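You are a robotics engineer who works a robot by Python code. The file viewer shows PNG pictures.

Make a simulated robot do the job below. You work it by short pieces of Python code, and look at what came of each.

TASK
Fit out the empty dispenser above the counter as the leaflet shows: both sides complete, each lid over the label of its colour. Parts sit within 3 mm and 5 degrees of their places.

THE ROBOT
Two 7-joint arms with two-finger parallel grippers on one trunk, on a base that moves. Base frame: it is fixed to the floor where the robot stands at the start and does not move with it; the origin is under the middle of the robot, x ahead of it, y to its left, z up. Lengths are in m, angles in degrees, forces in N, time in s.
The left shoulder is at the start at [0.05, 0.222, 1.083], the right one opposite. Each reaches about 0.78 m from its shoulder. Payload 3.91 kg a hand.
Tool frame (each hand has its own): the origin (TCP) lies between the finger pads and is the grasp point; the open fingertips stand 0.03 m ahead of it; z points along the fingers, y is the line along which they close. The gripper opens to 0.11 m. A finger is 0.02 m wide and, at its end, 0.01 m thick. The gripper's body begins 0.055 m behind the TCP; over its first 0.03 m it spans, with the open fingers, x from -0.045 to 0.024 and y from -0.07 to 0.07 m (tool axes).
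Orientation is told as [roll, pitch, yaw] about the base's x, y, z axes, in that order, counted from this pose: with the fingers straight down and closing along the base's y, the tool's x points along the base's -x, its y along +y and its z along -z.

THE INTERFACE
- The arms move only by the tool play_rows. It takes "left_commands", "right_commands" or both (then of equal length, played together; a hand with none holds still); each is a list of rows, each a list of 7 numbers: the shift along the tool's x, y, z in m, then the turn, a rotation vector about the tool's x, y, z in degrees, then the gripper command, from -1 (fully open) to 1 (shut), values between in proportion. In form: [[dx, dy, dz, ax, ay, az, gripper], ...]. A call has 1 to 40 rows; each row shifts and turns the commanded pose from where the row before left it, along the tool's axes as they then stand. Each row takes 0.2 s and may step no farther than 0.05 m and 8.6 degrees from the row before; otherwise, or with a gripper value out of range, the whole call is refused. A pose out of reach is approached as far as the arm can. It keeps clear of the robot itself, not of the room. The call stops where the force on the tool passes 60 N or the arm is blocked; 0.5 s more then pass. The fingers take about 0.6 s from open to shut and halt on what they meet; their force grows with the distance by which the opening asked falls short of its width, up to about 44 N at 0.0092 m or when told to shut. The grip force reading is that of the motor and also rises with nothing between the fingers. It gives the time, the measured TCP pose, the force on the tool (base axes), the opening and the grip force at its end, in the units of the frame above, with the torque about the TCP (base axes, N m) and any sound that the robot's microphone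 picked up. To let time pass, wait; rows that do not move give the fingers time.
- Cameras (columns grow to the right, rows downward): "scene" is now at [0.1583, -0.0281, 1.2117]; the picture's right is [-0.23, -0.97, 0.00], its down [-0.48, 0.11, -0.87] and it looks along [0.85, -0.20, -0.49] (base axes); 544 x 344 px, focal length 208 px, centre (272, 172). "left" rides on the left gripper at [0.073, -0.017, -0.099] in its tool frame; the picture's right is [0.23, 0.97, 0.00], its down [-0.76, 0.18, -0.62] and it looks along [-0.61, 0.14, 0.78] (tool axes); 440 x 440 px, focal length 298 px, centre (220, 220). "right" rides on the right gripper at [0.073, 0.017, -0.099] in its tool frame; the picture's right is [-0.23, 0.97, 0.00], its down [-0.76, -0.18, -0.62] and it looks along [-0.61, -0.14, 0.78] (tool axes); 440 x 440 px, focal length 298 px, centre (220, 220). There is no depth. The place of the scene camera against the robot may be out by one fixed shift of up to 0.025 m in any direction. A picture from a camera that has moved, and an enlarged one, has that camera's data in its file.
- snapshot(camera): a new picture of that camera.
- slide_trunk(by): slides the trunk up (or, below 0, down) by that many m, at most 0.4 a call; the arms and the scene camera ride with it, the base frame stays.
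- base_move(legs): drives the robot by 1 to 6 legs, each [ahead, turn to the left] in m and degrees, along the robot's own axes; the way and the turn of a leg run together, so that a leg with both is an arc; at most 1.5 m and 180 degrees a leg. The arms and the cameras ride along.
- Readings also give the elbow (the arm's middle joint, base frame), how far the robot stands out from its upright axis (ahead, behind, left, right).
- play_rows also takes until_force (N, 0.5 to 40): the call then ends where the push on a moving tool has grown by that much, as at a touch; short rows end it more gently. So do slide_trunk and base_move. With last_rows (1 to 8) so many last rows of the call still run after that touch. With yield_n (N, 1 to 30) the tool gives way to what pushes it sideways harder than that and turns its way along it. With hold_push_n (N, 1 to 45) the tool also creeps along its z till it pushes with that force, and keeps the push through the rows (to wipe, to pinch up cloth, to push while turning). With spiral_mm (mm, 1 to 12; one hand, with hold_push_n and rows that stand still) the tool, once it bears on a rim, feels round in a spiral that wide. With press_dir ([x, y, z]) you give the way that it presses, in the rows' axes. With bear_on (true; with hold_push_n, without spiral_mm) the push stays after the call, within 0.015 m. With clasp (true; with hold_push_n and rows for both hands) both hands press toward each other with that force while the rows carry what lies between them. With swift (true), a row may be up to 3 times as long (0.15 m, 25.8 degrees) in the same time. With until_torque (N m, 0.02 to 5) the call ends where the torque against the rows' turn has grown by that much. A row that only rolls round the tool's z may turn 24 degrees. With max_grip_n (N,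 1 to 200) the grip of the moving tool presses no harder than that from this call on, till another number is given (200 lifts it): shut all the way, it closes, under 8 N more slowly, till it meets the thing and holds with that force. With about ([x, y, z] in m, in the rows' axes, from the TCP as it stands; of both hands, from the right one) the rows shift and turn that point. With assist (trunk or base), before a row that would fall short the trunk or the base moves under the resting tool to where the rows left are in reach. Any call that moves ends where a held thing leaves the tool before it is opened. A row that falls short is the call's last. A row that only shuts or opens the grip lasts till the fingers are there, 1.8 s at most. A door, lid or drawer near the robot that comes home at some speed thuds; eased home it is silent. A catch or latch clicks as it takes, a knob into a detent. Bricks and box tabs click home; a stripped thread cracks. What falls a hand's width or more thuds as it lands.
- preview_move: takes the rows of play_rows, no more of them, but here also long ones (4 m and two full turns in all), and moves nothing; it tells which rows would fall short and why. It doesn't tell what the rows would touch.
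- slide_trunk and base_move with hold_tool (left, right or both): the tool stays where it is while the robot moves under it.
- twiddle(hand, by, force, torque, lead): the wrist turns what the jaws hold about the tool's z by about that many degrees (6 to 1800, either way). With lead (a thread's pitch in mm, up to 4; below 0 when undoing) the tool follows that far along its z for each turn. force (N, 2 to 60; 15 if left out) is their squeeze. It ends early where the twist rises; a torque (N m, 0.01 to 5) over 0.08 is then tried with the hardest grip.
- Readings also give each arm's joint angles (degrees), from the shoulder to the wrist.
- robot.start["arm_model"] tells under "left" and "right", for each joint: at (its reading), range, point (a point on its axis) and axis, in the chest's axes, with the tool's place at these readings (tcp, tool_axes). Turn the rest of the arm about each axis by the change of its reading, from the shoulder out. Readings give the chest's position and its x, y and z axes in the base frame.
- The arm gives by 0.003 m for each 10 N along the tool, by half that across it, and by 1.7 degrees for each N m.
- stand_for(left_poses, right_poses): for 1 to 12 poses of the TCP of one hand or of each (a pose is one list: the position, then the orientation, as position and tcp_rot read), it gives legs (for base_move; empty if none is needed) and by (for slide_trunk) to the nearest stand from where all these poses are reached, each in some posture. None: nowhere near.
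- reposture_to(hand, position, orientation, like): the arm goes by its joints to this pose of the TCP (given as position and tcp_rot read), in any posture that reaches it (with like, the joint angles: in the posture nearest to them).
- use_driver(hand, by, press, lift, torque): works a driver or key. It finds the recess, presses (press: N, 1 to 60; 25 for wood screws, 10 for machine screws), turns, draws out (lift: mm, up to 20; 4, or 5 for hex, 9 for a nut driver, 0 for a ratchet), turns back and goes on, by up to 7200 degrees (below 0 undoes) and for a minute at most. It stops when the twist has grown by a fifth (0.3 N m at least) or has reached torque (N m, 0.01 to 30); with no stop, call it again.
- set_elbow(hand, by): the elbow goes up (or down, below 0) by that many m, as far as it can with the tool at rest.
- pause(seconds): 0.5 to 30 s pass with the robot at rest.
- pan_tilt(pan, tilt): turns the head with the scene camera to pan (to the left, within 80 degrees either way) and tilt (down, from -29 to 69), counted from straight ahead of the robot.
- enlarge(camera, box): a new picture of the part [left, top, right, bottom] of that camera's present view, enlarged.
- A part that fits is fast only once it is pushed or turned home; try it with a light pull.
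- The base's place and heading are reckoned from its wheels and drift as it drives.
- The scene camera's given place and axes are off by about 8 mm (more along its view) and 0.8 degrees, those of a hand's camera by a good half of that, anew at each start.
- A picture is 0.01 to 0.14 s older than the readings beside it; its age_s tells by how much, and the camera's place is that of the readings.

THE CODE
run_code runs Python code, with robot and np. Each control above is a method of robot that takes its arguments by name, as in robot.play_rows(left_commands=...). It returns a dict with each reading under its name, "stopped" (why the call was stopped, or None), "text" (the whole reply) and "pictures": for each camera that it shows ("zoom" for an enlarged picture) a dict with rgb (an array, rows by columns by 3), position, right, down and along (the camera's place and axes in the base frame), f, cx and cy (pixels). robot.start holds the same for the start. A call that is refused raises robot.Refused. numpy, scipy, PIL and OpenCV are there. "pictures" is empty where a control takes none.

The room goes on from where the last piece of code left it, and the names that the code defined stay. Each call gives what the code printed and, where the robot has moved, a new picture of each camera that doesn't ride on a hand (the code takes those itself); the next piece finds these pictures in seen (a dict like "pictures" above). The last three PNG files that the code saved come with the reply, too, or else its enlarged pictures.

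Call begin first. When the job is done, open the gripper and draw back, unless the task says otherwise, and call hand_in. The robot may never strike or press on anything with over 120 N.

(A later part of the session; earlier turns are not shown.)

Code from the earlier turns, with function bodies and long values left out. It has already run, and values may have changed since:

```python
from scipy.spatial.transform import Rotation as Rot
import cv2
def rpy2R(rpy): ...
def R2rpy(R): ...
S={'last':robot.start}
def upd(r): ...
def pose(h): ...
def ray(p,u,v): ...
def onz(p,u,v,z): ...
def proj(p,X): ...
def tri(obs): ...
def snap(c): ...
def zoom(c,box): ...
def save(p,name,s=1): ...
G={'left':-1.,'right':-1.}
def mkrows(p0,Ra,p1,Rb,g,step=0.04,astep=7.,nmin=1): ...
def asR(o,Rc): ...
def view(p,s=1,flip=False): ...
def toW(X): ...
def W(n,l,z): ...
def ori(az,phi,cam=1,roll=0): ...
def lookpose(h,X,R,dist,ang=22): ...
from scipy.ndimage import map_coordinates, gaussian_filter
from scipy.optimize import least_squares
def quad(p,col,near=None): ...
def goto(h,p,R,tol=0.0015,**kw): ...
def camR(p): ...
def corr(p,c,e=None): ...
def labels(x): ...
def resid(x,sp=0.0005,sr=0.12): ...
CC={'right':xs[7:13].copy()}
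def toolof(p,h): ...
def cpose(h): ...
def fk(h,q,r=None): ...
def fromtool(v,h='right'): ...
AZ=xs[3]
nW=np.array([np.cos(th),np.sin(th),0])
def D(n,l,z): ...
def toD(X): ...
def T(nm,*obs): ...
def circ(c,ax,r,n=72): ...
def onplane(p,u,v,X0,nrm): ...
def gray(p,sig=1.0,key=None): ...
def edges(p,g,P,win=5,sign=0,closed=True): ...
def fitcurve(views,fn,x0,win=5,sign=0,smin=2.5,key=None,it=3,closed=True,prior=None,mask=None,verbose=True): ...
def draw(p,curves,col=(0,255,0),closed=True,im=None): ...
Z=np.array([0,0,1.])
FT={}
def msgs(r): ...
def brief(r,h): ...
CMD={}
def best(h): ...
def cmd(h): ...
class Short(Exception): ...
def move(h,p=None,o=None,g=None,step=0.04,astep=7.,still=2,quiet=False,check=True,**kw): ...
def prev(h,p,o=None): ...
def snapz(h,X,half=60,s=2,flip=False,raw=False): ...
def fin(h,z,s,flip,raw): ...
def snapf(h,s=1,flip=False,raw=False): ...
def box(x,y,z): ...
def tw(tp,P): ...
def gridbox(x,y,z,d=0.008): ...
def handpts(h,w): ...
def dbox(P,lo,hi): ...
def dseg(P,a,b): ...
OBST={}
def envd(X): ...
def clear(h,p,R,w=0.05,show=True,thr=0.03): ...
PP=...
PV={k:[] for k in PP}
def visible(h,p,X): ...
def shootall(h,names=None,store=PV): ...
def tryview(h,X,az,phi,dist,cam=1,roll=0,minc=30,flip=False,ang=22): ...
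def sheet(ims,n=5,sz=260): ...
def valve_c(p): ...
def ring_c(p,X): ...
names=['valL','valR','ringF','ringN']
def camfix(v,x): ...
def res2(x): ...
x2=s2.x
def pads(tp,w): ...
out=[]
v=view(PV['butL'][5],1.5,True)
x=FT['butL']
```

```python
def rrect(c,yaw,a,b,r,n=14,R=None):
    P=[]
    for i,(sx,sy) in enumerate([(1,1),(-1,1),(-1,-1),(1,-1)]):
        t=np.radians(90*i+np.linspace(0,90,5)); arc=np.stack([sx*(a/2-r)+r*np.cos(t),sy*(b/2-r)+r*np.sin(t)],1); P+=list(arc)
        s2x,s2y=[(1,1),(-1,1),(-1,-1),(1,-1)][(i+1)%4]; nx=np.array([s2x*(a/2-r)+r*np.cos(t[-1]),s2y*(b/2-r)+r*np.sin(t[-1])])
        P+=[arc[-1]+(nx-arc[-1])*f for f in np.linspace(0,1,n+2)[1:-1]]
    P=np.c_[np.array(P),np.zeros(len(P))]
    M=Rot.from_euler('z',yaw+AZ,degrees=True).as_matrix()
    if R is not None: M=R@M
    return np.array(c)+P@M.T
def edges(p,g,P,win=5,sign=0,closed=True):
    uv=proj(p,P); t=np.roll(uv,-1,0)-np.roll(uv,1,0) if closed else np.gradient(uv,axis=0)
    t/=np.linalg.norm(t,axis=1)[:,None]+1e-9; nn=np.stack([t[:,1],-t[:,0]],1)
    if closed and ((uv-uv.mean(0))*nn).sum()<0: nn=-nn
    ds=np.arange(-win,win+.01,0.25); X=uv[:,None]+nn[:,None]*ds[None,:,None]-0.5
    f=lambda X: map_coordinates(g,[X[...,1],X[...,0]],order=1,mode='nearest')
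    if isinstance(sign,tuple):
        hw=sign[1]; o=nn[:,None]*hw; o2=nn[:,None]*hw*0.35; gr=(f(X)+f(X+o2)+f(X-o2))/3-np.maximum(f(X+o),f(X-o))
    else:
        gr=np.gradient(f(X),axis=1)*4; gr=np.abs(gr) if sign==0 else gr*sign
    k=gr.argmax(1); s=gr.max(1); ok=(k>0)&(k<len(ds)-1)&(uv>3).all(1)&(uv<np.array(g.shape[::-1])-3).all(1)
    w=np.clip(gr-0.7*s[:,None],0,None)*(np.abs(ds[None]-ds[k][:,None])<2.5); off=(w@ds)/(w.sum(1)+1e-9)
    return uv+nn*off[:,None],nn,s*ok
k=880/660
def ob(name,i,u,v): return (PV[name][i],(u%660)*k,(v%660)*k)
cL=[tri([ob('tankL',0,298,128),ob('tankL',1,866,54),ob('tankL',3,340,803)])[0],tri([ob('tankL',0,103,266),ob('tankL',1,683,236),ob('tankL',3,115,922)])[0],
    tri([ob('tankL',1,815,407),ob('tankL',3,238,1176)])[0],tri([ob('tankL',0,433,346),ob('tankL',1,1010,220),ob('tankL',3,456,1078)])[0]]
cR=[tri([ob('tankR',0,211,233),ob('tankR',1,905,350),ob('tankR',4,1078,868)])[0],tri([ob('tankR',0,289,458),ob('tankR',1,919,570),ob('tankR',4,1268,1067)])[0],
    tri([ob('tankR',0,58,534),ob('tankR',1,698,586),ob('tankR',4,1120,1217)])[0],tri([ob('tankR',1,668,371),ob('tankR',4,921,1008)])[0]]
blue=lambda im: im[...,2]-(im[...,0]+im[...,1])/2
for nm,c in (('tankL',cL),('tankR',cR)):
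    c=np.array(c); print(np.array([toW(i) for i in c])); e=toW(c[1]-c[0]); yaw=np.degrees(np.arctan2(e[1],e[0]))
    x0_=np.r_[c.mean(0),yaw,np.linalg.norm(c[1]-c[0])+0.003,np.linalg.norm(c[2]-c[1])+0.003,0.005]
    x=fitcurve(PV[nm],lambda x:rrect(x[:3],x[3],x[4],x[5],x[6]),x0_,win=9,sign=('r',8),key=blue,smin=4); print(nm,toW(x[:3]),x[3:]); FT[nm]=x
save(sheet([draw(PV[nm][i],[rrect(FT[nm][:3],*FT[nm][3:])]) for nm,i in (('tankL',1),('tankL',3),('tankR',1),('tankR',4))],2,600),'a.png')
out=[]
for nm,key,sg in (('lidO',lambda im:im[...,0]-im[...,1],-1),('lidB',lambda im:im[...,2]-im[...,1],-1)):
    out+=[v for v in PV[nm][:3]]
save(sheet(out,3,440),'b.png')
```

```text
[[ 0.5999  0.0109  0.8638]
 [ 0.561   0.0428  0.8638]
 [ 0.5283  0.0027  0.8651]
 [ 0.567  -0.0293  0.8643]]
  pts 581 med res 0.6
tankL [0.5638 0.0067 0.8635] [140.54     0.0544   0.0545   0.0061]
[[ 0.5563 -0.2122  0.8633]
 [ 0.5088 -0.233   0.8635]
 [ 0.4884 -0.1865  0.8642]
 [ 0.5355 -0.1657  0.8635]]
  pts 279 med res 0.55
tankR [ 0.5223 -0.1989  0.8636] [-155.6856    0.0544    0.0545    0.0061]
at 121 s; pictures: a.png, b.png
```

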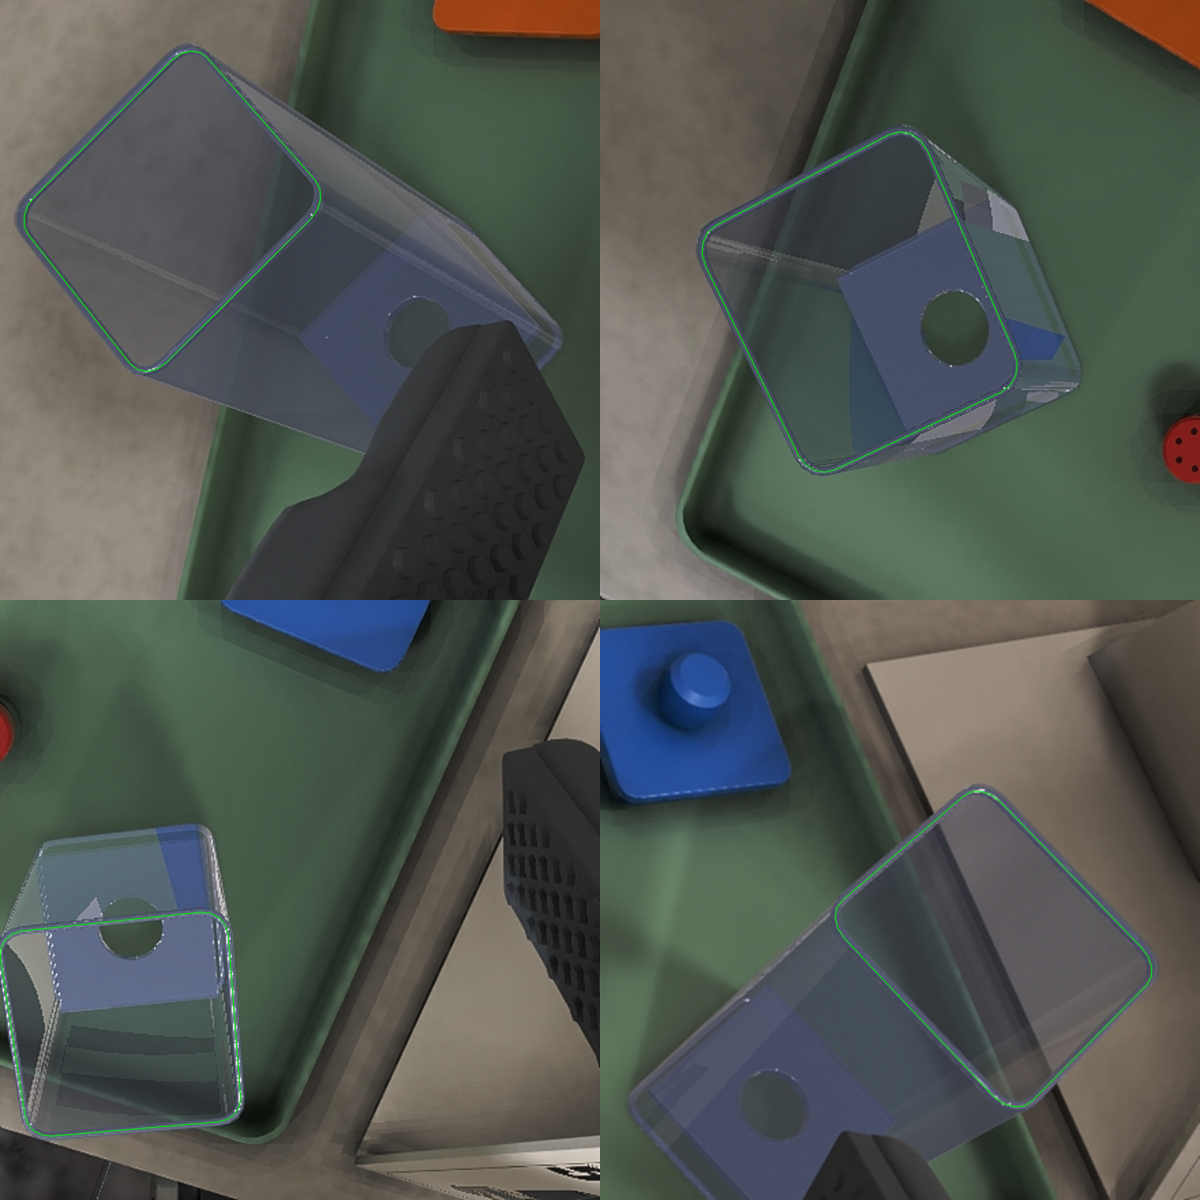

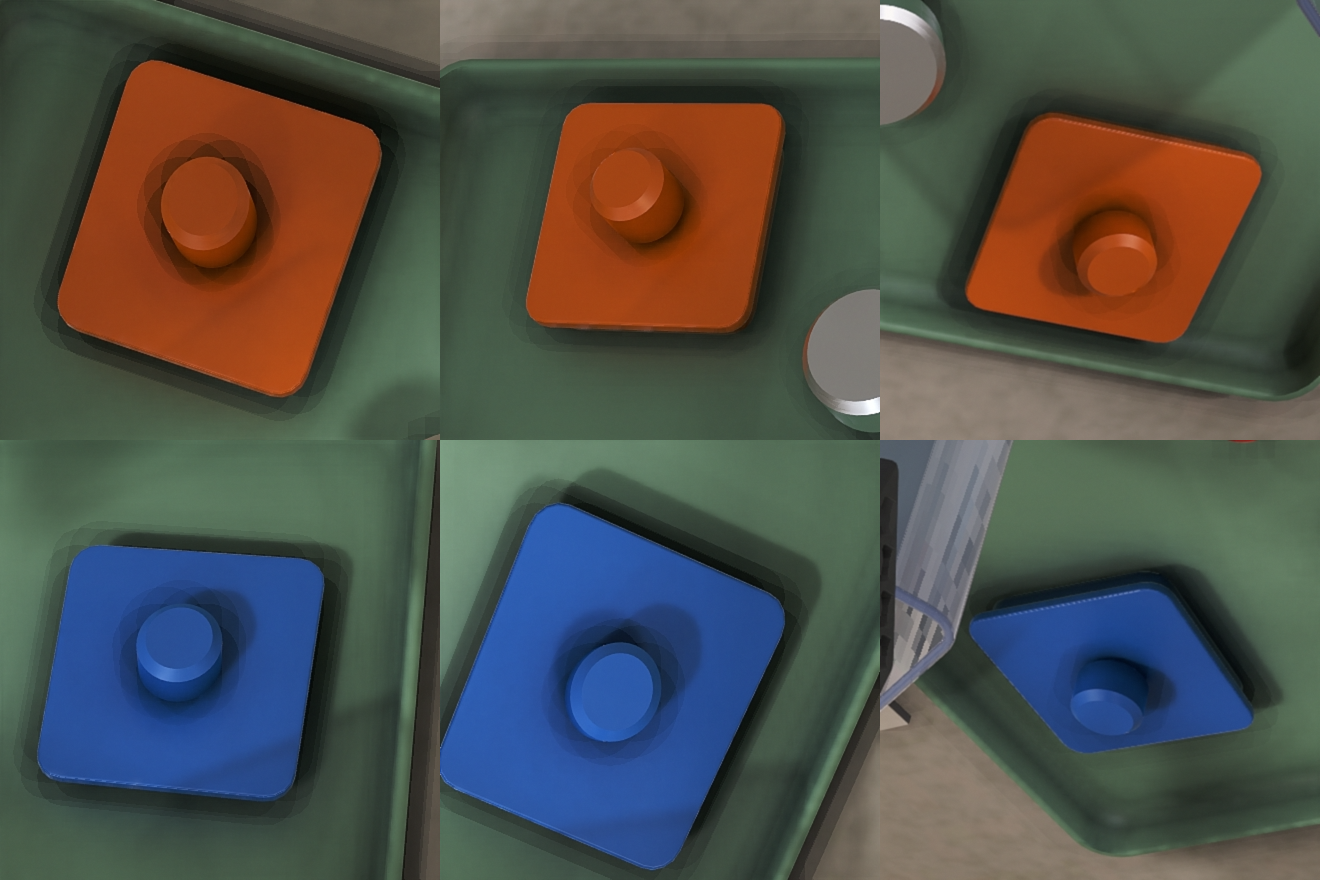

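```python
KO=lambda im:im[...,0]-im[...,1]; KB=lambda im:im[...,2]-im[...,1]
def ob2(name,i,u,v): return (PV[name][i],(u%440)*2,(v%440)*2)
cO=[tri([ob2('lidO',0,140,63),ob2('lidO',1,570,107),ob2('lidO',2,1180,338)])[0],tri([ob2('lidO',0,378,137),ob2('lidO',1,780,108),ob2('lidO',2,968,302)])[0],tri([ob2('lidO',0,295,392),ob2('lidO',1,742,322),ob2('lidO',2,1037,117)])[0],tri([ob2('lidO',0,62,315),ob2('lidO',1,530,318),ob2('lidO',2,1259,162)])[0]]
cB=[tri([ob2('lidB',0,79,551),ob2('lidB',1,548,506),ob2('lidB',2,1252,720)])[0],tri([ob2('lidB',0,319,565),ob2('lidB',1,782,608),ob2('lidB',2,1075,751)])[0],tri([ob2('lidB',0,288,793),ob2('lidB',1,666,865),ob2('lidB',2,972,625)])[0],tri([ob2('lidB',0,42,770),ob2('lidB',1,441,774),ob2('lidB',2,1155,589)])[0]]
for nm,c,key in (('lidO',cO,KO),('lidB',cB,KB)):
    c=np.array(c); e=toW(c[0]-c[3]); yaw=np.degrees(np.arctan2(e[1],e[0]))
    x=fitcurve(PV[nm],lambda x:rrect(x[:3],x[3],x[4],x[5],x[6]),np.r_[c.mean(0),yaw,0.057,0.057,0.006],win=10,sign=-1,key=key,smin=4); print(nm,toW(x[:3]),x[3:]); FT[nm]=x
out=[]
for nm,i in (('lidB',2),('lidO',1)):
    x=FT[nm]; v=view(PV[nm][i],1,nm=='lidB'); out.append(draw(v,[rrect(x[:3],*x[3:]),circ(x[:3]+[0,0,0.0005],Z,0.01),circ(x[:3]+[0,0,0.0125],Z,0.008),rrect(np.r_[x[:2],0.7645],x[3],0.051,0.051,0.004)]))
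for nm,i in (('ringN',3),('ringF',0)):
    X=PP[nm]; out.append(draw(view(PV[nm][i],1,nm=='ringN'),[circ(X+[0,0,dz],Z,r) for dz in (0.0035,-0.0035) for r in (0.0165,0.0095)]))
X=PP['valL']; out.append(draw(view(PV['valL'][5],1,True),[circ(X+[0,0,dz],Z,r) for dz,r in ((-0.001,0.009),(-0.011,0.009),(0.7645-X[2],0.0095))]))
save(sheet(out,3,440),'a.png')
PP['tankL']=FT['tankL'][:3];PP['tankR']=FT['tankR'][:3]
def tankob(x):
    c=toD(x[:3]); M=Rot.from_euler('z',x[3],degrees=True).as_matrix()
    return lambda P: dbox((P-c)@M,(-0.0285,-0.0285,-0.1),(0.0285,0.0285,0.001))
OBST['tankL']=tankob(FT['tankL']);OBST['tankR']=tankob(FT['tankR'])
```

```text
pts 539 med res 0.99
lidO [ 0.6801 -0.0069  0.7752] [-0.7858  0.056   0.056   0.0061]
  pts 399 med res 1.29
lidB [ 0.6443 -0.2208  0.7749] [-3.7617  0.056   0.0559  0.0062]
at 121 s; pictures: a.png
```

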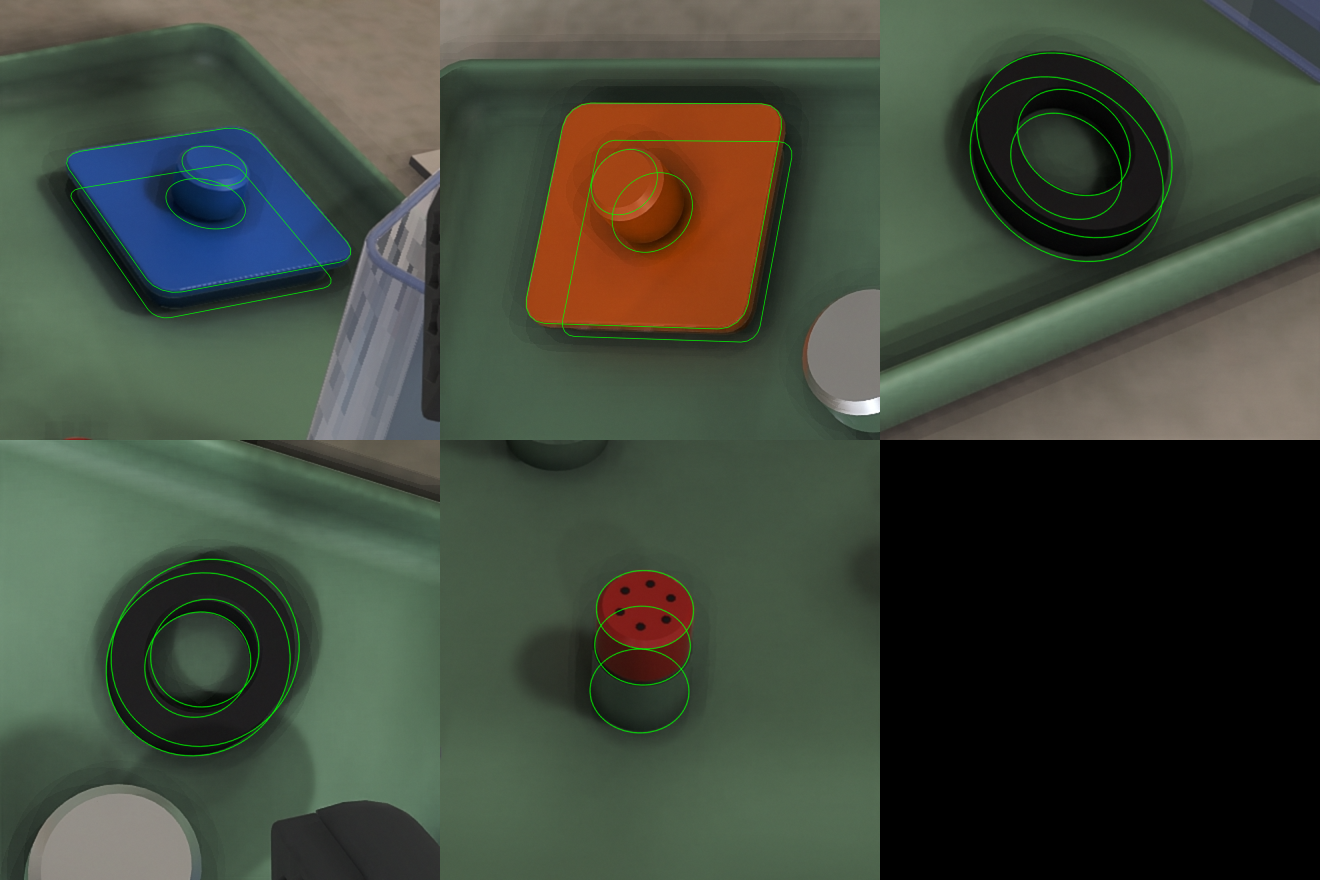

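```python
def gw(w): return float(np.clip(1-2*w/0.11,-1,1))
def trunk(by):
    r=upd(robot.slide_trunk(by=by)); CMD.clear(); print('chest',r['chest position'],msgs(r)); return r
r=move('left',W(0.56,-0.05,1.06),ori(-25,20,1))
r=move('right',W(0.62,-0.56,1.24),ori(0,20,1))
trunk(-0.08)
RB=ori(-25,0,1)
pg=PP['butL']+[0,0,-0.008+0.03]
clear('left',pg,RB,0.046)
r=move('left',pg+[0,0,0.09],RB,g=gw(0.046)); print(toW(r['left_elbow']))
r=move('left',pg+[0,0,0.03],RB)
KBt=lambda im:im[...,0]-im[...,1]*0.8
z=snapz('left',PP['butL'],70,2)
x=fitcurve([z],lambda x:circ([x[0],x[1],PP['butL'][2]],Z,0.0145),PP['butL'][:2],win=15,sign=-1,key=KBt); print((x-PP['butL'][:2])*1e3)
save(draw(z,[circ(PP['butL'],Z,0.0145)]+pads(z['tool'],0.046),closed=False),'a.png')
```

```text
left D [-181.7  562.9   90.1] rpy [0.0, 20.0, 166.1] F [ 0.1 -0.3  0.3] w 0.0548 gf 0.0 q [  70   34  -63  111 -111   92   28] t 122.8
right D [-122.9   54.6  272.5] rpy [-0.1, 19.9, -168.5] F [ 0.2 -0.1  1. ] w 0.0554 gf 0.0 q [127  82 -91 108 -87 107  39] t 123.6
chest [0.189, -0.214, 1.1437] []
[(28.1, 'body', 'tankL')]
left D [-106.   537.5  -63.3] rpy [-0.1, -0.3, 166.1] F [ 1.  -0.  -0.7] w 0.0457 gf 0.0 q [  74   11  -73   68 -110   97   14] t 126.3
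[0.4026 0.0947 1.07  ]
left D [-105.3  538.3 -124.5] rpy [-0.2, -0.2, 166.0] F [-0.1  0.5 -0.4] w 0.0457 gf 0.1 q [  69   10  -76   65 -113   90   12] t 127.1
  pts 53 med res 0.37
[ 0.2457 -0.7808]
at 127 s; pictures: scene, a.png
```

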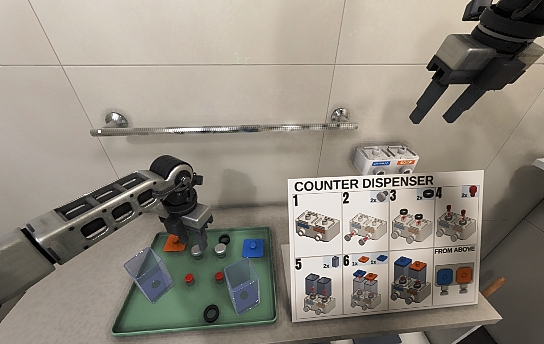

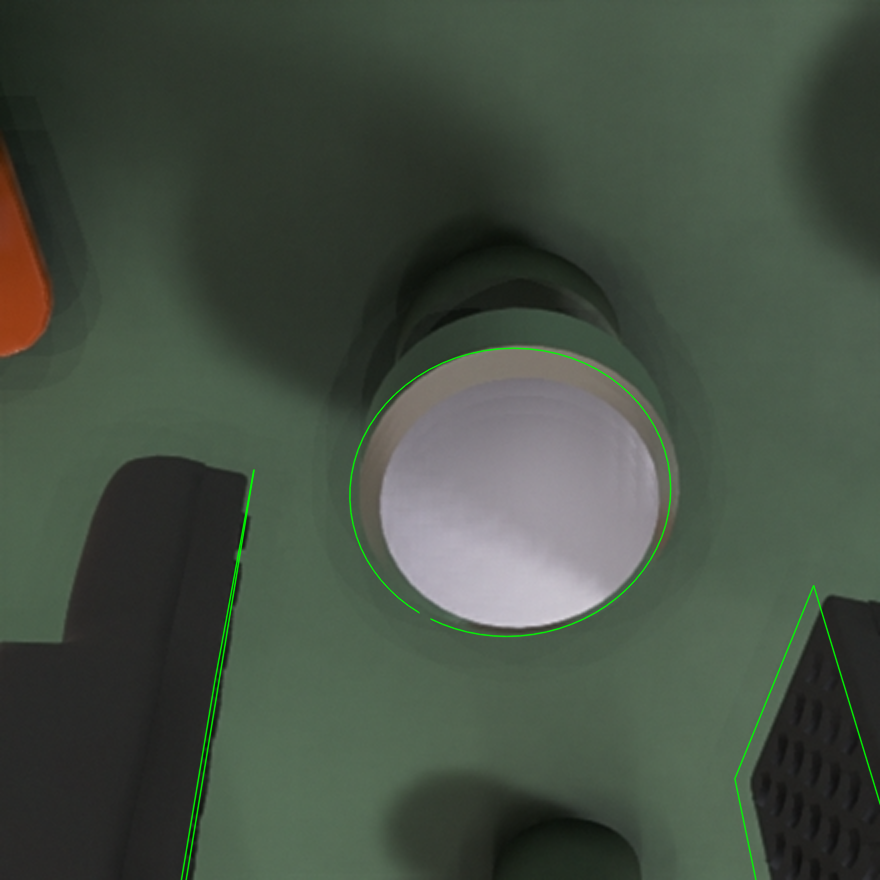

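```python
def settle(h,p,R,tol=0.0007,atol=0.25,n=2,show=True):
    p=np.array(p)
    for i in range(n):
        pb,Rb=best(h); e=np.linalg.norm(pb-p); ea=np.degrees(Rot.from_matrix(Rb.T@R).magnitude())
        if e<tol and ea<atol: break
        CMD[h]=(pb,Rb); move(h,p,R,quiet=True,check=False)
    pb,Rb=best(h)
    if show: print('settled',(toW(pb-p)*1e3).round(1),Rot.from_matrix(Rb@R.T).as_rotvec(degrees=True).round(2))
def grip(h,g,n=5,**kw):
    G[h]=g
    r=upd(robot.play_rows(**{h+'_commands':[[0,0,0,0,0,0,g]]*n},**kw)); brief(r,h)
    if r['stopped']: CMD[h]=None
    return r
cB_=np.r_[x,PP['butL'][2]]; pg=cB_+[0,0,-0.008+0.03]
settle('left',pg+[0,0,0.03],RB)
r=move('left',pg,RB,step=0.01,until_force=6)
r=grip('left',1,7,max_grip_n=30)
tpg=best('left'); print(tpg[1].T@(cB_-tpg[0]))
r=move('left',pg+[0,0,0.02],RB,step=0.005,until_force=12)
r=move('left',pg+[0,0,0.06],RB)
z=snapz('left',tw(best('left'),[0,0,0.03]),70,2)
save(draw(z,[tw(z['tool'],circ([0,0,zz],[0,0,1],rr)) for zz,rr in ((0.022,0.0145),(0.030,0.0145),(0.0525,0.008))]),'a.png')
```

```text
settled [0.3 0.1 1.7] [0.14 0.15 0.06]
left D [-105.   534.  -150.9] rpy [-0.2, -0.2, 166.1] F [ 0.3  0.3 -0.1] w 0.0457 gf 0.0 q [  67    9  -78   62 -114   87   11] t 130.3
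left D [-105.6  536.1 -149.6] rpy [-0.2, -0.2, 166.1] F [ 0.1 -0.  -0. ] w 0.0278 gf 28.5 q [  67    9  -78   62 -114   87   11] t 132.5
[-0.     -0.0005  0.0235]
left D [-104.6  536.  -131. ] rpy [-0.2, -0.2, 166.1] F [ 0.1  0.1 -0.1] w 0.0278 gf 28.2 q [  69    9  -77   64 -113   89   12] t 134.1
left D [-105.9  535.7  -89.4] rpy [-0.1, -0.2, 166.1] F [ 0.1 -0.3 -0. ] w 0.0278 gf 28.3 q [  72   10  -75   67 -111   93   14] t 135.0
at 135 s; pictures: scene, a.png
```

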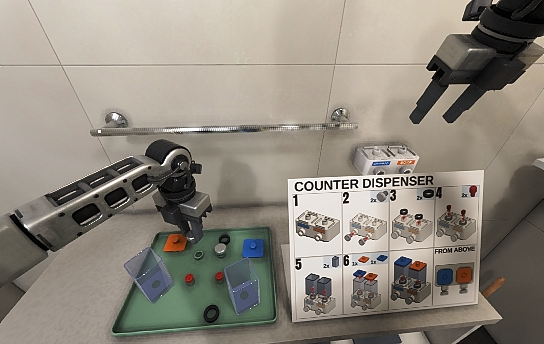

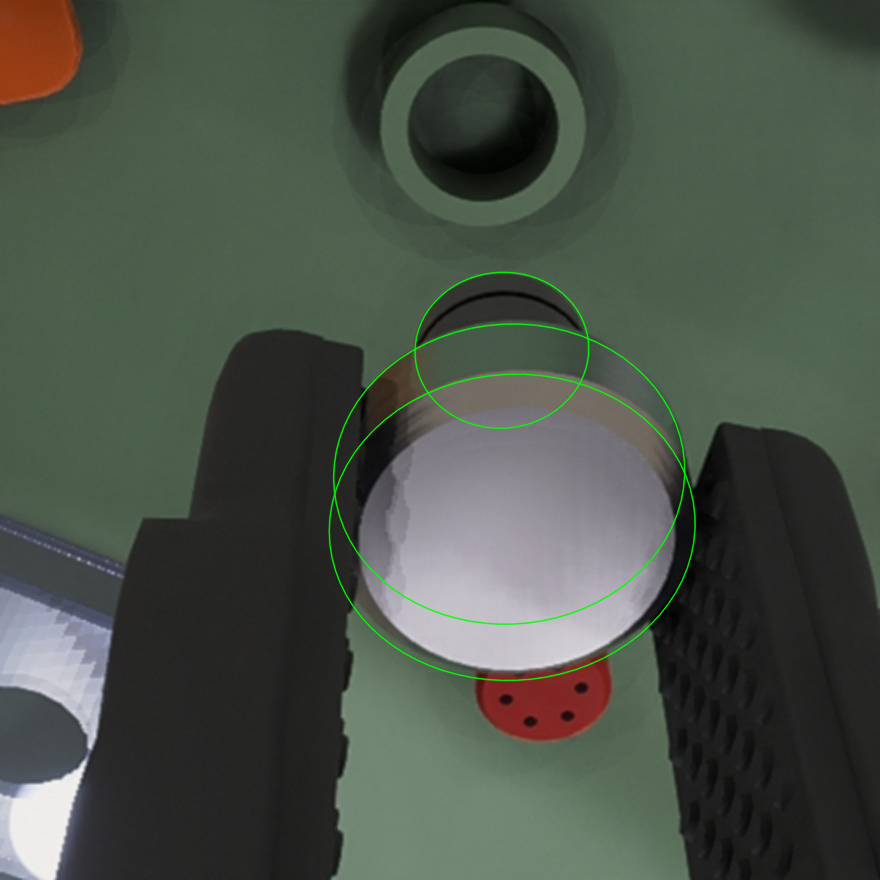

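```python
H=W(0.56,-0.17,1.02); HA=-50
av=ori(HA,90,1)[:,2]
r=move('left',W(0.60,-0.06,1.0),RB)
for roll in (90,-90):
    print(roll); prev('left',H-av*0.0275,ori(HA,90,1,roll))
RR=ori(HA,0,-1)
prev('right',W(0.58,-0.42,1.16),ori(-110,0,-1))
```

```text
left D [-140.3  550.3   31. ] rpy [-0.1, -0.3, 166.1] F [-0.4 -0.5 -0.2] w 0.0278 gf 29.2 q [ 86  19 -75  82 -96 103  22] t 136.4
90
every row is in reach
-90
every row is in reach
every row is in reach
at 136 s; pictures: scene
```

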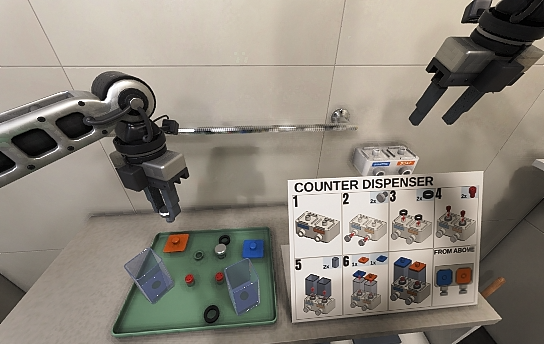

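```python
RL=ori(HA,90,1,-90)
def pathclear(h,p1,R1,w=0.05,n=8):
    p0,Ra=cmd(h); rv=Rot.from_matrix(Ra.T@R1).as_rotvec()
    o=min(clear(h,p0+(p1-p0)*f,Ra@Rot.from_rotvec(rv*f).as_matrix(),w,show=False) for f in np.linspace(0,1,n+1)); print('path',o); return o[0]
def smove(h,p,R,minc=10,**kw):
    w=max(S['last'][h+'_grip_width'],(1-kw['g'])*0.055 if kw.get('g') is not None else 0)
    if pathclear(h,np.array(p),R,w)<minc: raise Short('too close')
    r=move(h,p,R,**kw); print('   elbow',toW(r[h+'_elbow']).round(3)); return r
r=smove('left',H-av*0.0275,RL)
r=smove('right',W(0.58,-0.42,1.16),ori(-110,0,-1),g=gw(0.048))
r=smove('right',H+[0,0,0.018+0.09],RR)
zr=snapz('right',H,80,2); zl=snapz('left',H,80,2)
tl=zl['tool']
def butcurves(c,a): return [circ(c+a*s,a,rr) for s,rr in ((-0.006,0.0125),(-0.004,0.0145),(0.004,0.0145),(0.004,0.008),(0.0265,0.008))]
c=tw(tl,[0,0,0.0275]);a=tl[1][:,2]
save(draw(zr,butcurves(c,a)),'a.png');save(draw(zl,butcurves(c,a)),'b.png')
```

```text
path (39.7, 'cam', 'rail')
left D [-198.6  462.8   53. ] rpy [90.2, -0.3, -129.1] F [ 0.5  0.2 -0.6] w 0.0278 gf 29.2 q [  28   38  -46  124 -114   20   75] t 140.1
   elbow [0.211 0.178 0.936]
path (101.0, 'finger', 'leaflet')
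right D [-162.3  191.2  191.6] rpy [0.1, -0.2, -99.1] F [-0.2  0.1  0.1] w 0.0474 gf 0.0 q [126  60 -94 105 -65 111  -6] t 142.8
   elbow [ 0.444 -0.651  1.24 ]
path (87.6, 'finger', 'leaflet')
right D [-181.6  443.3  159.6] rpy [-0.1, 0.1, -39.0] F [0.1 0.2 0. ] w 0.0474 gf 0.1 q [115  18 -90  87 -66  99 -44] t 145.3
   elbow [ 0.52  -0.45   1.269]
at 145 s; pictures: scene, a.png, b.png
```

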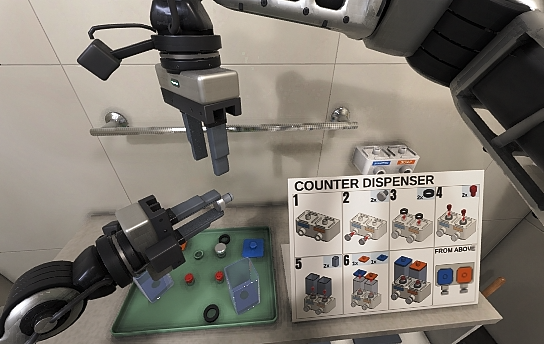

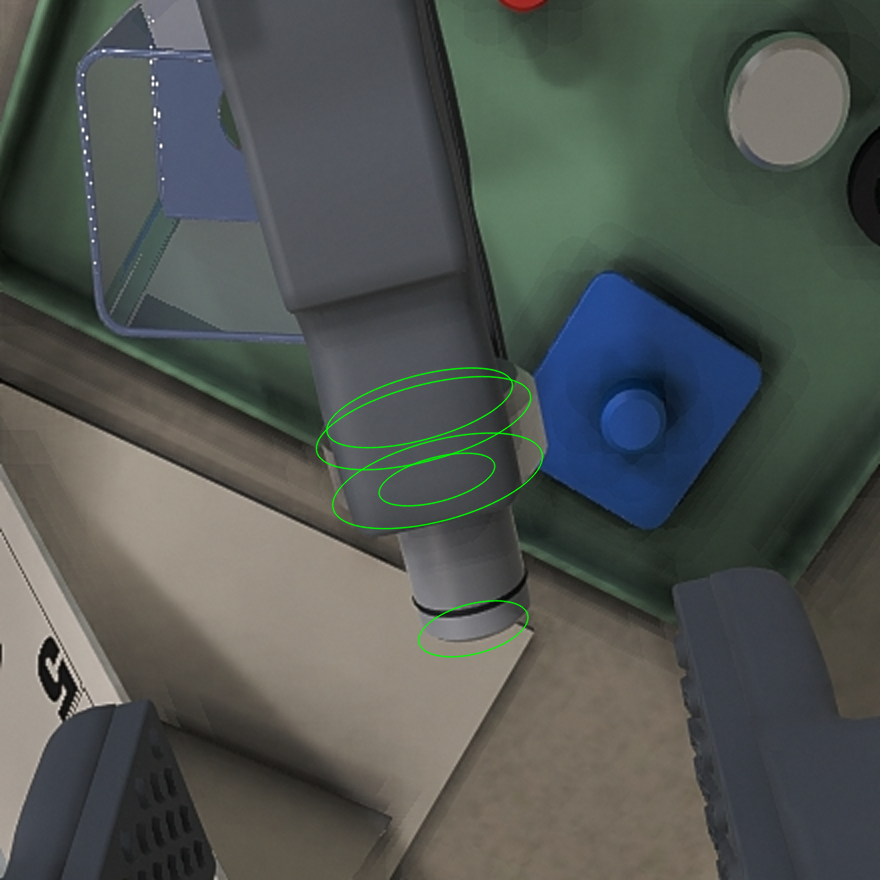

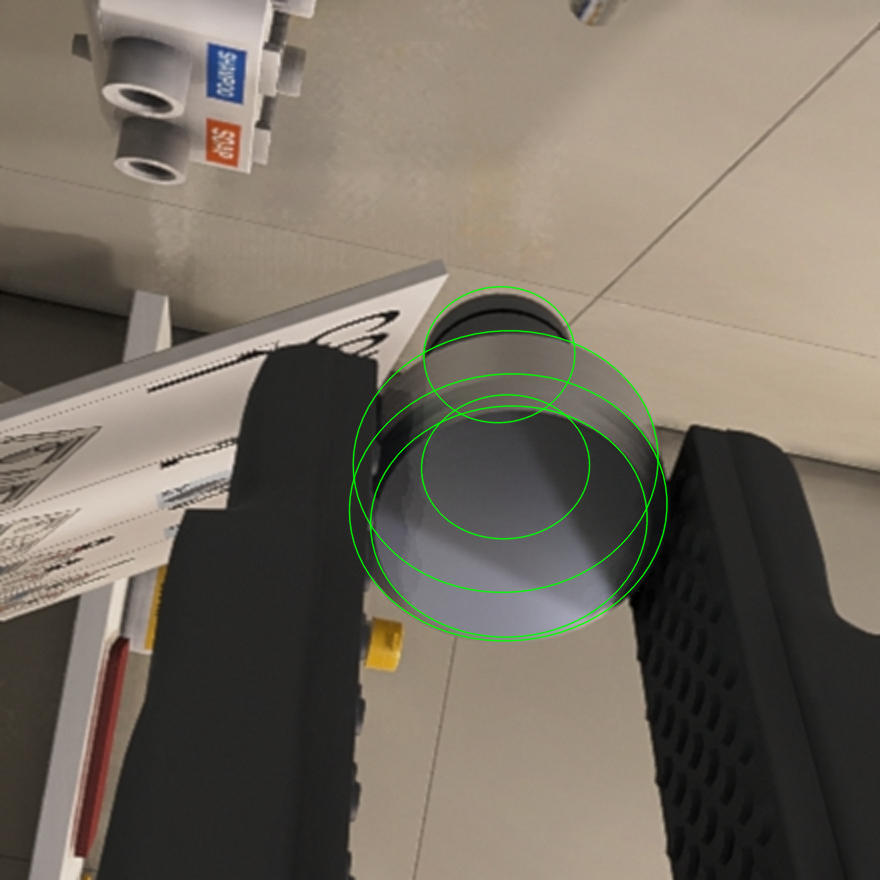

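```python
tl=best('left'); c=tw(tl,[0,0,0.0272]); a=tl[1][:,2]; print(toW(c),toW(a))
pR=c-a*0.002+Z*0.018
r=move('right',pR+Z*0.04,RR); settle('right',pR+Z*0.04,RR)
r=move('right',pR,RR,step=0.01,until_force=5)
zr=snapz('right',c,80,2); zl=snapz('left',c,100,2)
def butcurves(c,a): return [circ(c+a*s,a,rr) for s,rr in ((-0.006,0.0125),(-0.004,0.0145),(0.004,0.0145),(0.021,0.0083),(0.025,0.0078))]
save(draw(zr,butcurves(c,a)),'a.png');save(draw(zl,pads(zr['tool'],0.0474),closed=False),'b.png')
print(zr['tool'][1].T@(c-zr['tool'][0]))
```

```text
[ 0.56   -0.1707  1.0214] [ 0.6407 -0.7678  0.0032]
right D [-183.8  442.3  109.9] rpy [0.0, 0.0, -38.9] F [ 0.1  0.5 -0.1] w 0.0474 gf 0.1 q [111  19 -93  92 -70  94 -42] t 146.2
settled [ 0.1  0.8 -0.3] [ 0.01  0.02 -0.02]
right D [-183.   442.5   70.6] rpy [0.0, 0.0, -38.9] F [-0.2  0.5 -0.2] w 0.0474 gf 0.1 q [107  20 -95  95 -74  90 -40] t 149.8
[-0.0016 -0.0002  0.0178]
at 150 s; pictures: scene, a.png, b.png
```

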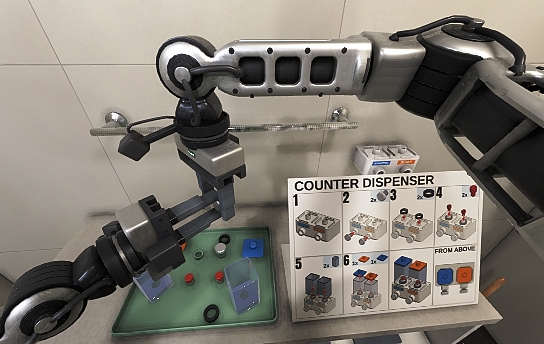

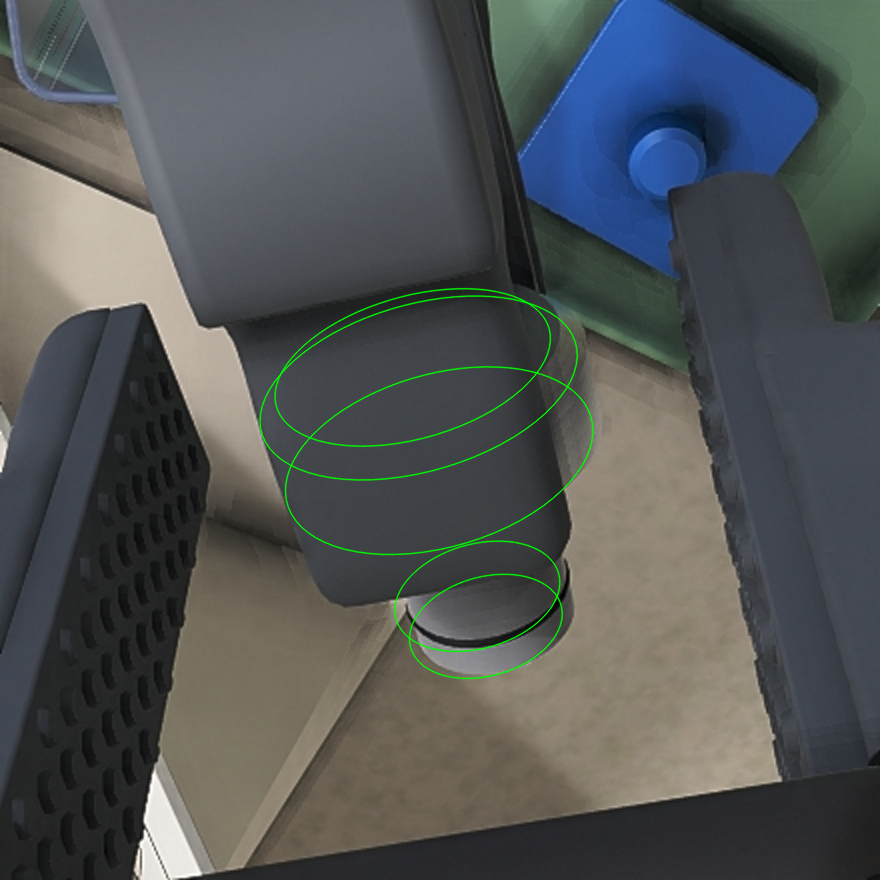

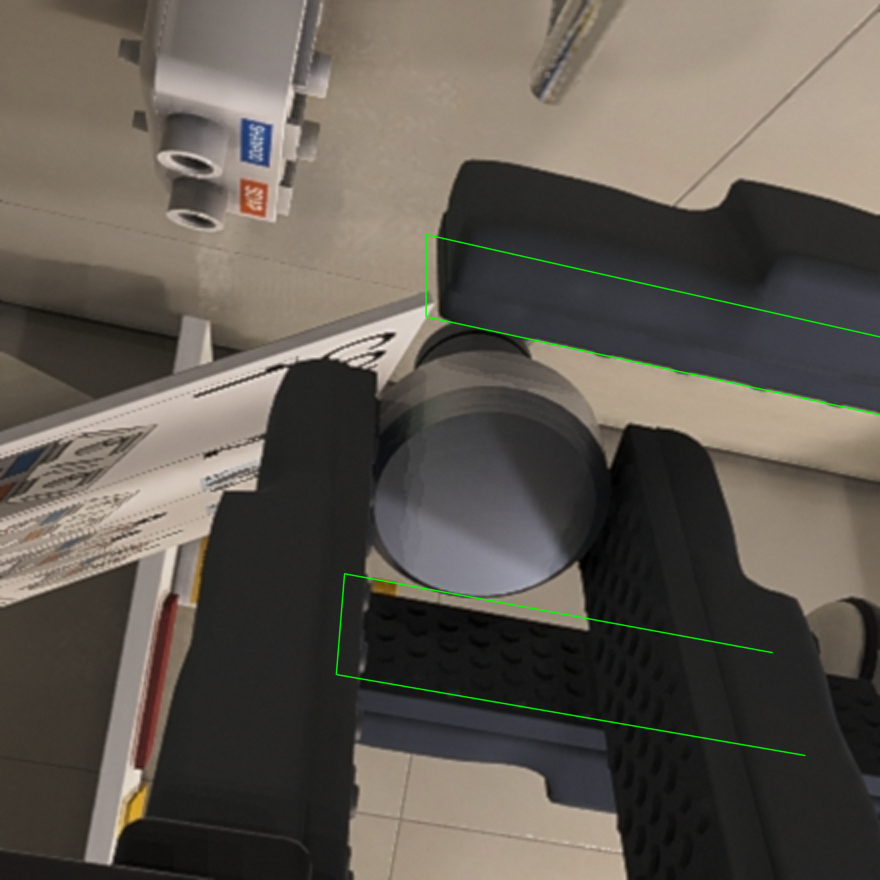

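```python
p0,Rc=cmd('right')
r=move('right',p0+Rc[:,1]*0.0008,Rc,quiet=True)
r=grip('right',1,7,max_grip_n=200); brief(r,'left')
if 0.024<r['right_grip_width']<0.030:
    r=grip('left',gw(0.05),5)
    pl,Rl=cmd('left')
    r=move('left',pl-Rl[:,2]*0.06,Rl,step=0.02)
    tr=best('right'); c=tw(tr,[-0.0016,0,0.019]); a=-tr[1][:,0]
    zr=snapz('right',c+a*0.008,60,2); zl=snapz('left',c,50,2)
    save(draw(zr,butcurves(c,a)),'a.png');save(draw(zl,butcurves(c,a)),'b.png')
```

```text
right D [-182.6  442.1   71.1] rpy [0.0, -0.5, -39.0] F [-0.5  0.2 -0.1] w 0.0274 gf 44.2 q [107  20 -95  95 -74  90 -40] t 152.3
left D [-198.3  462.7   53.3] rpy [90.1, -0.2, -129.1] F [ 0.4 -0.4 -0.1] w 0.0278 gf 28.7 q [  28   38  -46  124 -114   20   75] t 152.3
left D [-198.3  462.8   53.3] rpy [90.1, -0.1, -128.8] F [ 0.2 -0.2 -0.1] w 0.0495 gf 0.1 q [  28   38  -46  124 -116   21   76] t 153.7
left D [-237.7  509.6   51.8] rpy [90.1, -0.2, -128.8] F [-0.2  0.4 -0.2] w 0.0495 gf 0.0 q [ 27  54 -48 130 -94  10  61] t 155.0
at 155 s; pictures: scene, a.png, b.png
```

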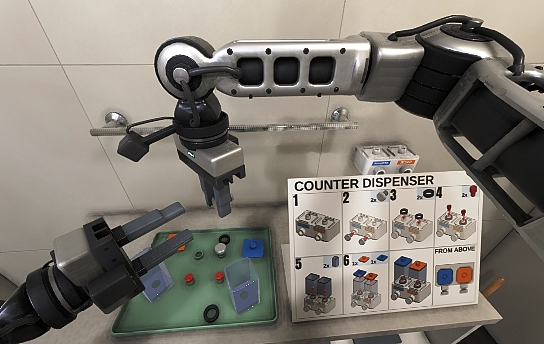

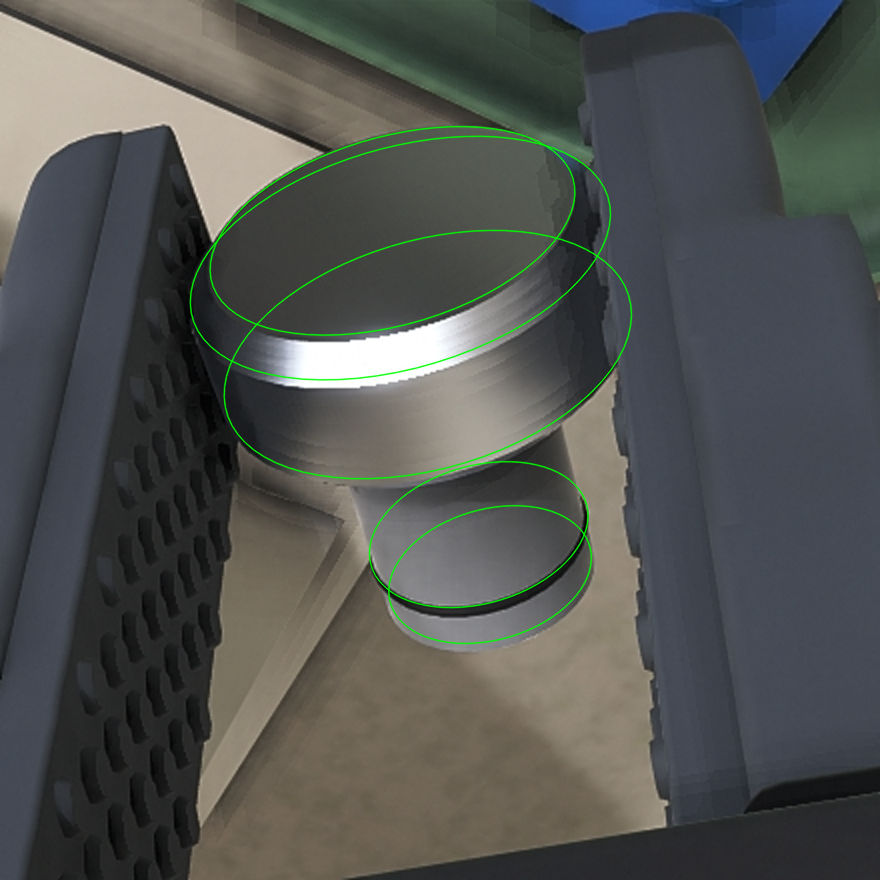

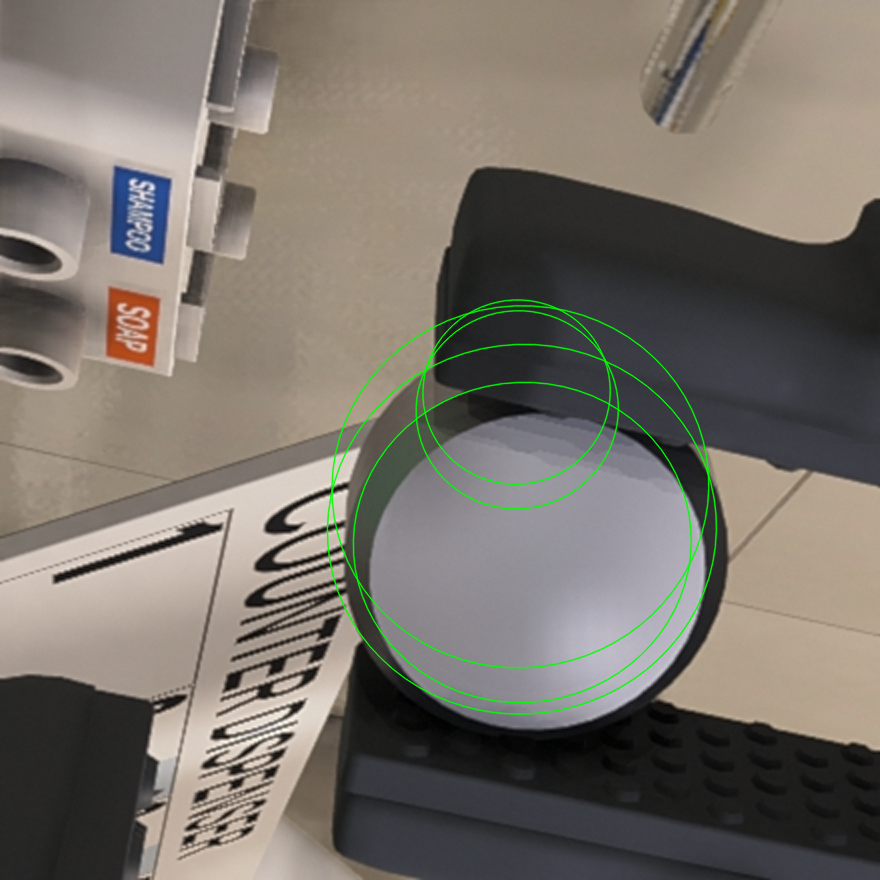

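```python
def axfrom(R,t): 
    v=R@np.array([-1,t[0],t[1]]); return v/np.linalg.norm(v)
def fitbutton(zr,x0=(-1.6,0,19,0,0),show=True):
    tr=zr['tool']; g=gray(zr,1.2)
    def arcs(x):
        c=tw(tr,np.array(x[:3])/1e3); a=axfrom(tr[1],np.radians(x[3:5])); u=np.cross(a,tr[1][:,2]);u/=np.linalg.norm(u); up=np.cross(a,u)
        if up@tr[1][:,2]>0: up=-up
        A=lambda s,r,t0,t1:c+a*s+r*(np.outer(np.cos(np.radians(np.linspace(t0,t1,30))),up)+np.outer(np.sin(np.radians(np.linspace(t0,t1,30))),u))
        return [A(-0.006,0.0125,-70,70),A(-0.004,0.0145,-65,65),A(-0.006,0.0125,150,210),A(x[5]/1e3,0.00825,-75,75)]
    x=np.r_[x0,21.4]
    for it,win in enumerate((10,5,4)):
        E=[edges(zr,g if i<3 else -g,P,win,0 if i<3 else ('r',8),closed=False) for i,P in enumerate(arcs(x))]
        f=lambda x:np.concatenate([((proj(zr,P)-e[0])*e[1]).sum(1)[e[2]>1.0] for P,e in zip(arcs(x),E)]+[[x[1]/0.3,x[3]/1,x[4]/1.5,(x[5]-21.4)/0.5,(x[2]-x0[2])/1.5]])
        s=least_squares(f,x,loss='soft_l1',f_scale=0.7);x=s.x
    if show: print('button in tool',x.round(2),np.median(np.abs(s.fun)).round(2))
    return x,arcs(x)
xb,ar=fitbutton(zr); save(draw(zr,ar,closed=False),'a.png')
w=0.0274+0.001
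for s,uv in ((1,(437,378)),(-1,(350,765))):
    X=tw(tr,[0.01,s*w/2,0.03]); Y=onplane(zl,*uv,X,tr[1][:,0]); print('finger corner seen at',tr[1].T@(Y-tr[0])*1e3)
c0=tw(tr,[0.0044,0,0.019])
x=fitcurve([zl],lambda x:circ(c0+tr[1][:,1]*x[0]+tr[1][:,2]*x[1],tr[1][:,0],0.0125),[-0.002,-0.001],win=14,sign=-1); print('face',x*1e3+[0,19])
```

```text
button in tool [-1.17  0.   18.05  0.02  1.29 21.29] 0.3
finger corner seen at [10.     13.0695 28.3921]
finger corner seen at [ 10.     -17.4452  28.204 ]
  pts 72 med res 0.56
face [-1.9869 17.3387]
at 155 s; pictures: a.png
```

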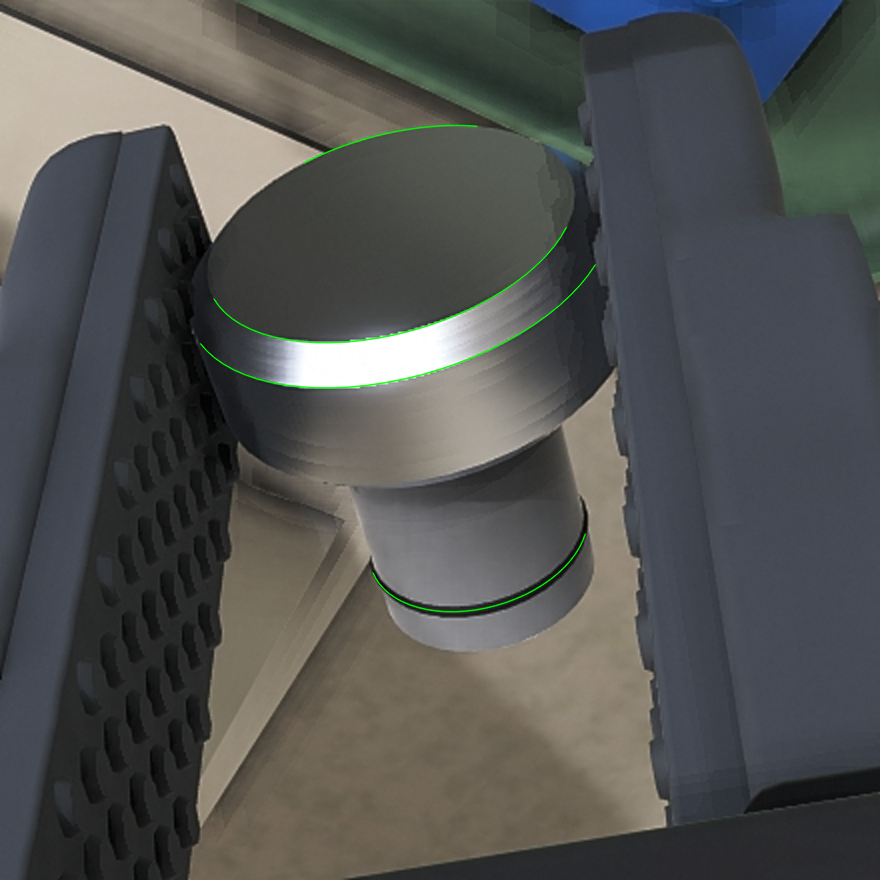

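```python
SOCK={'L':D(-0.0158,0.0382,-0.0251),'R':D(-0.0158,-0.0382,-0.0251)}
NIP={'L':D(0.03455,0.0382,0.0252),'R':D(0.03455,-0.0382,0.0252)}
p0,_=cmd('right')
r=smove('right',p0+Z*0.08,RR)
r=smove('right',W(0.62,-0.42,1.13),ori(-25,0,-1))
RI=ori(0,0.8,-1)
tipT=np.array([-0.0278,0,0.0189])
def tcp_for(X,R,pt): return X-R@pt
pa=tcp_for(SOCK['L']-nW*0.009,RI,tipT)
r=smove('right',pa+Z*0.14,RI)
print([l for l in r['text'].split('\n') if 'allow' in l])
prev('right',pa,RI); prev('right',tcp_for(SOCK['R']+nW*0.016,RI,tipT),RI)
pathclear('right',pa,RI,0.028)
save(snapf('right',2,True),'a.png')
```

```text
path (104.6, 'body', 'leaflet')
right D [-183.4  442.3  151.5] rpy [0.0, -0.4, -39.0] F [-0.1  0.   0.6] w 0.0274 gf 43.3 q [114  18 -90  89 -67  98 -43] t 156.1
   elbow [ 0.524 -0.45   1.263]
path (68.4, 'finger', 'leaflet')
right D [-122.5  192.6  162.2] rpy [0.0, -0.3, -14.3] F [ 0.  -0.7 -0.2] w 0.0274 gf 43.6 q [117  58 -92  99 -72 108 -96] t 158.2
   elbow [ 0.462 -0.643  1.224]
path (63.8, 'finger', 'leaflet')
right D [-53.8  37.  136.4] rpy [-0.2, -1.1, 11.2] F [ 0.4 -0.7  0. ] w 0.0274 gf 44.1 q [ 114   68  -94   79  -85  109 -154] t 159.7
   elbow [ 0.436 -0.678  1.198]
["right joints allow a turn about the tool's z of: [320.0, -10.0]"]
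every row is in reach
every row is in reach
path (17.5, 'cam', 'leaflet')
at 160 s; pictures: scene, a.png
```

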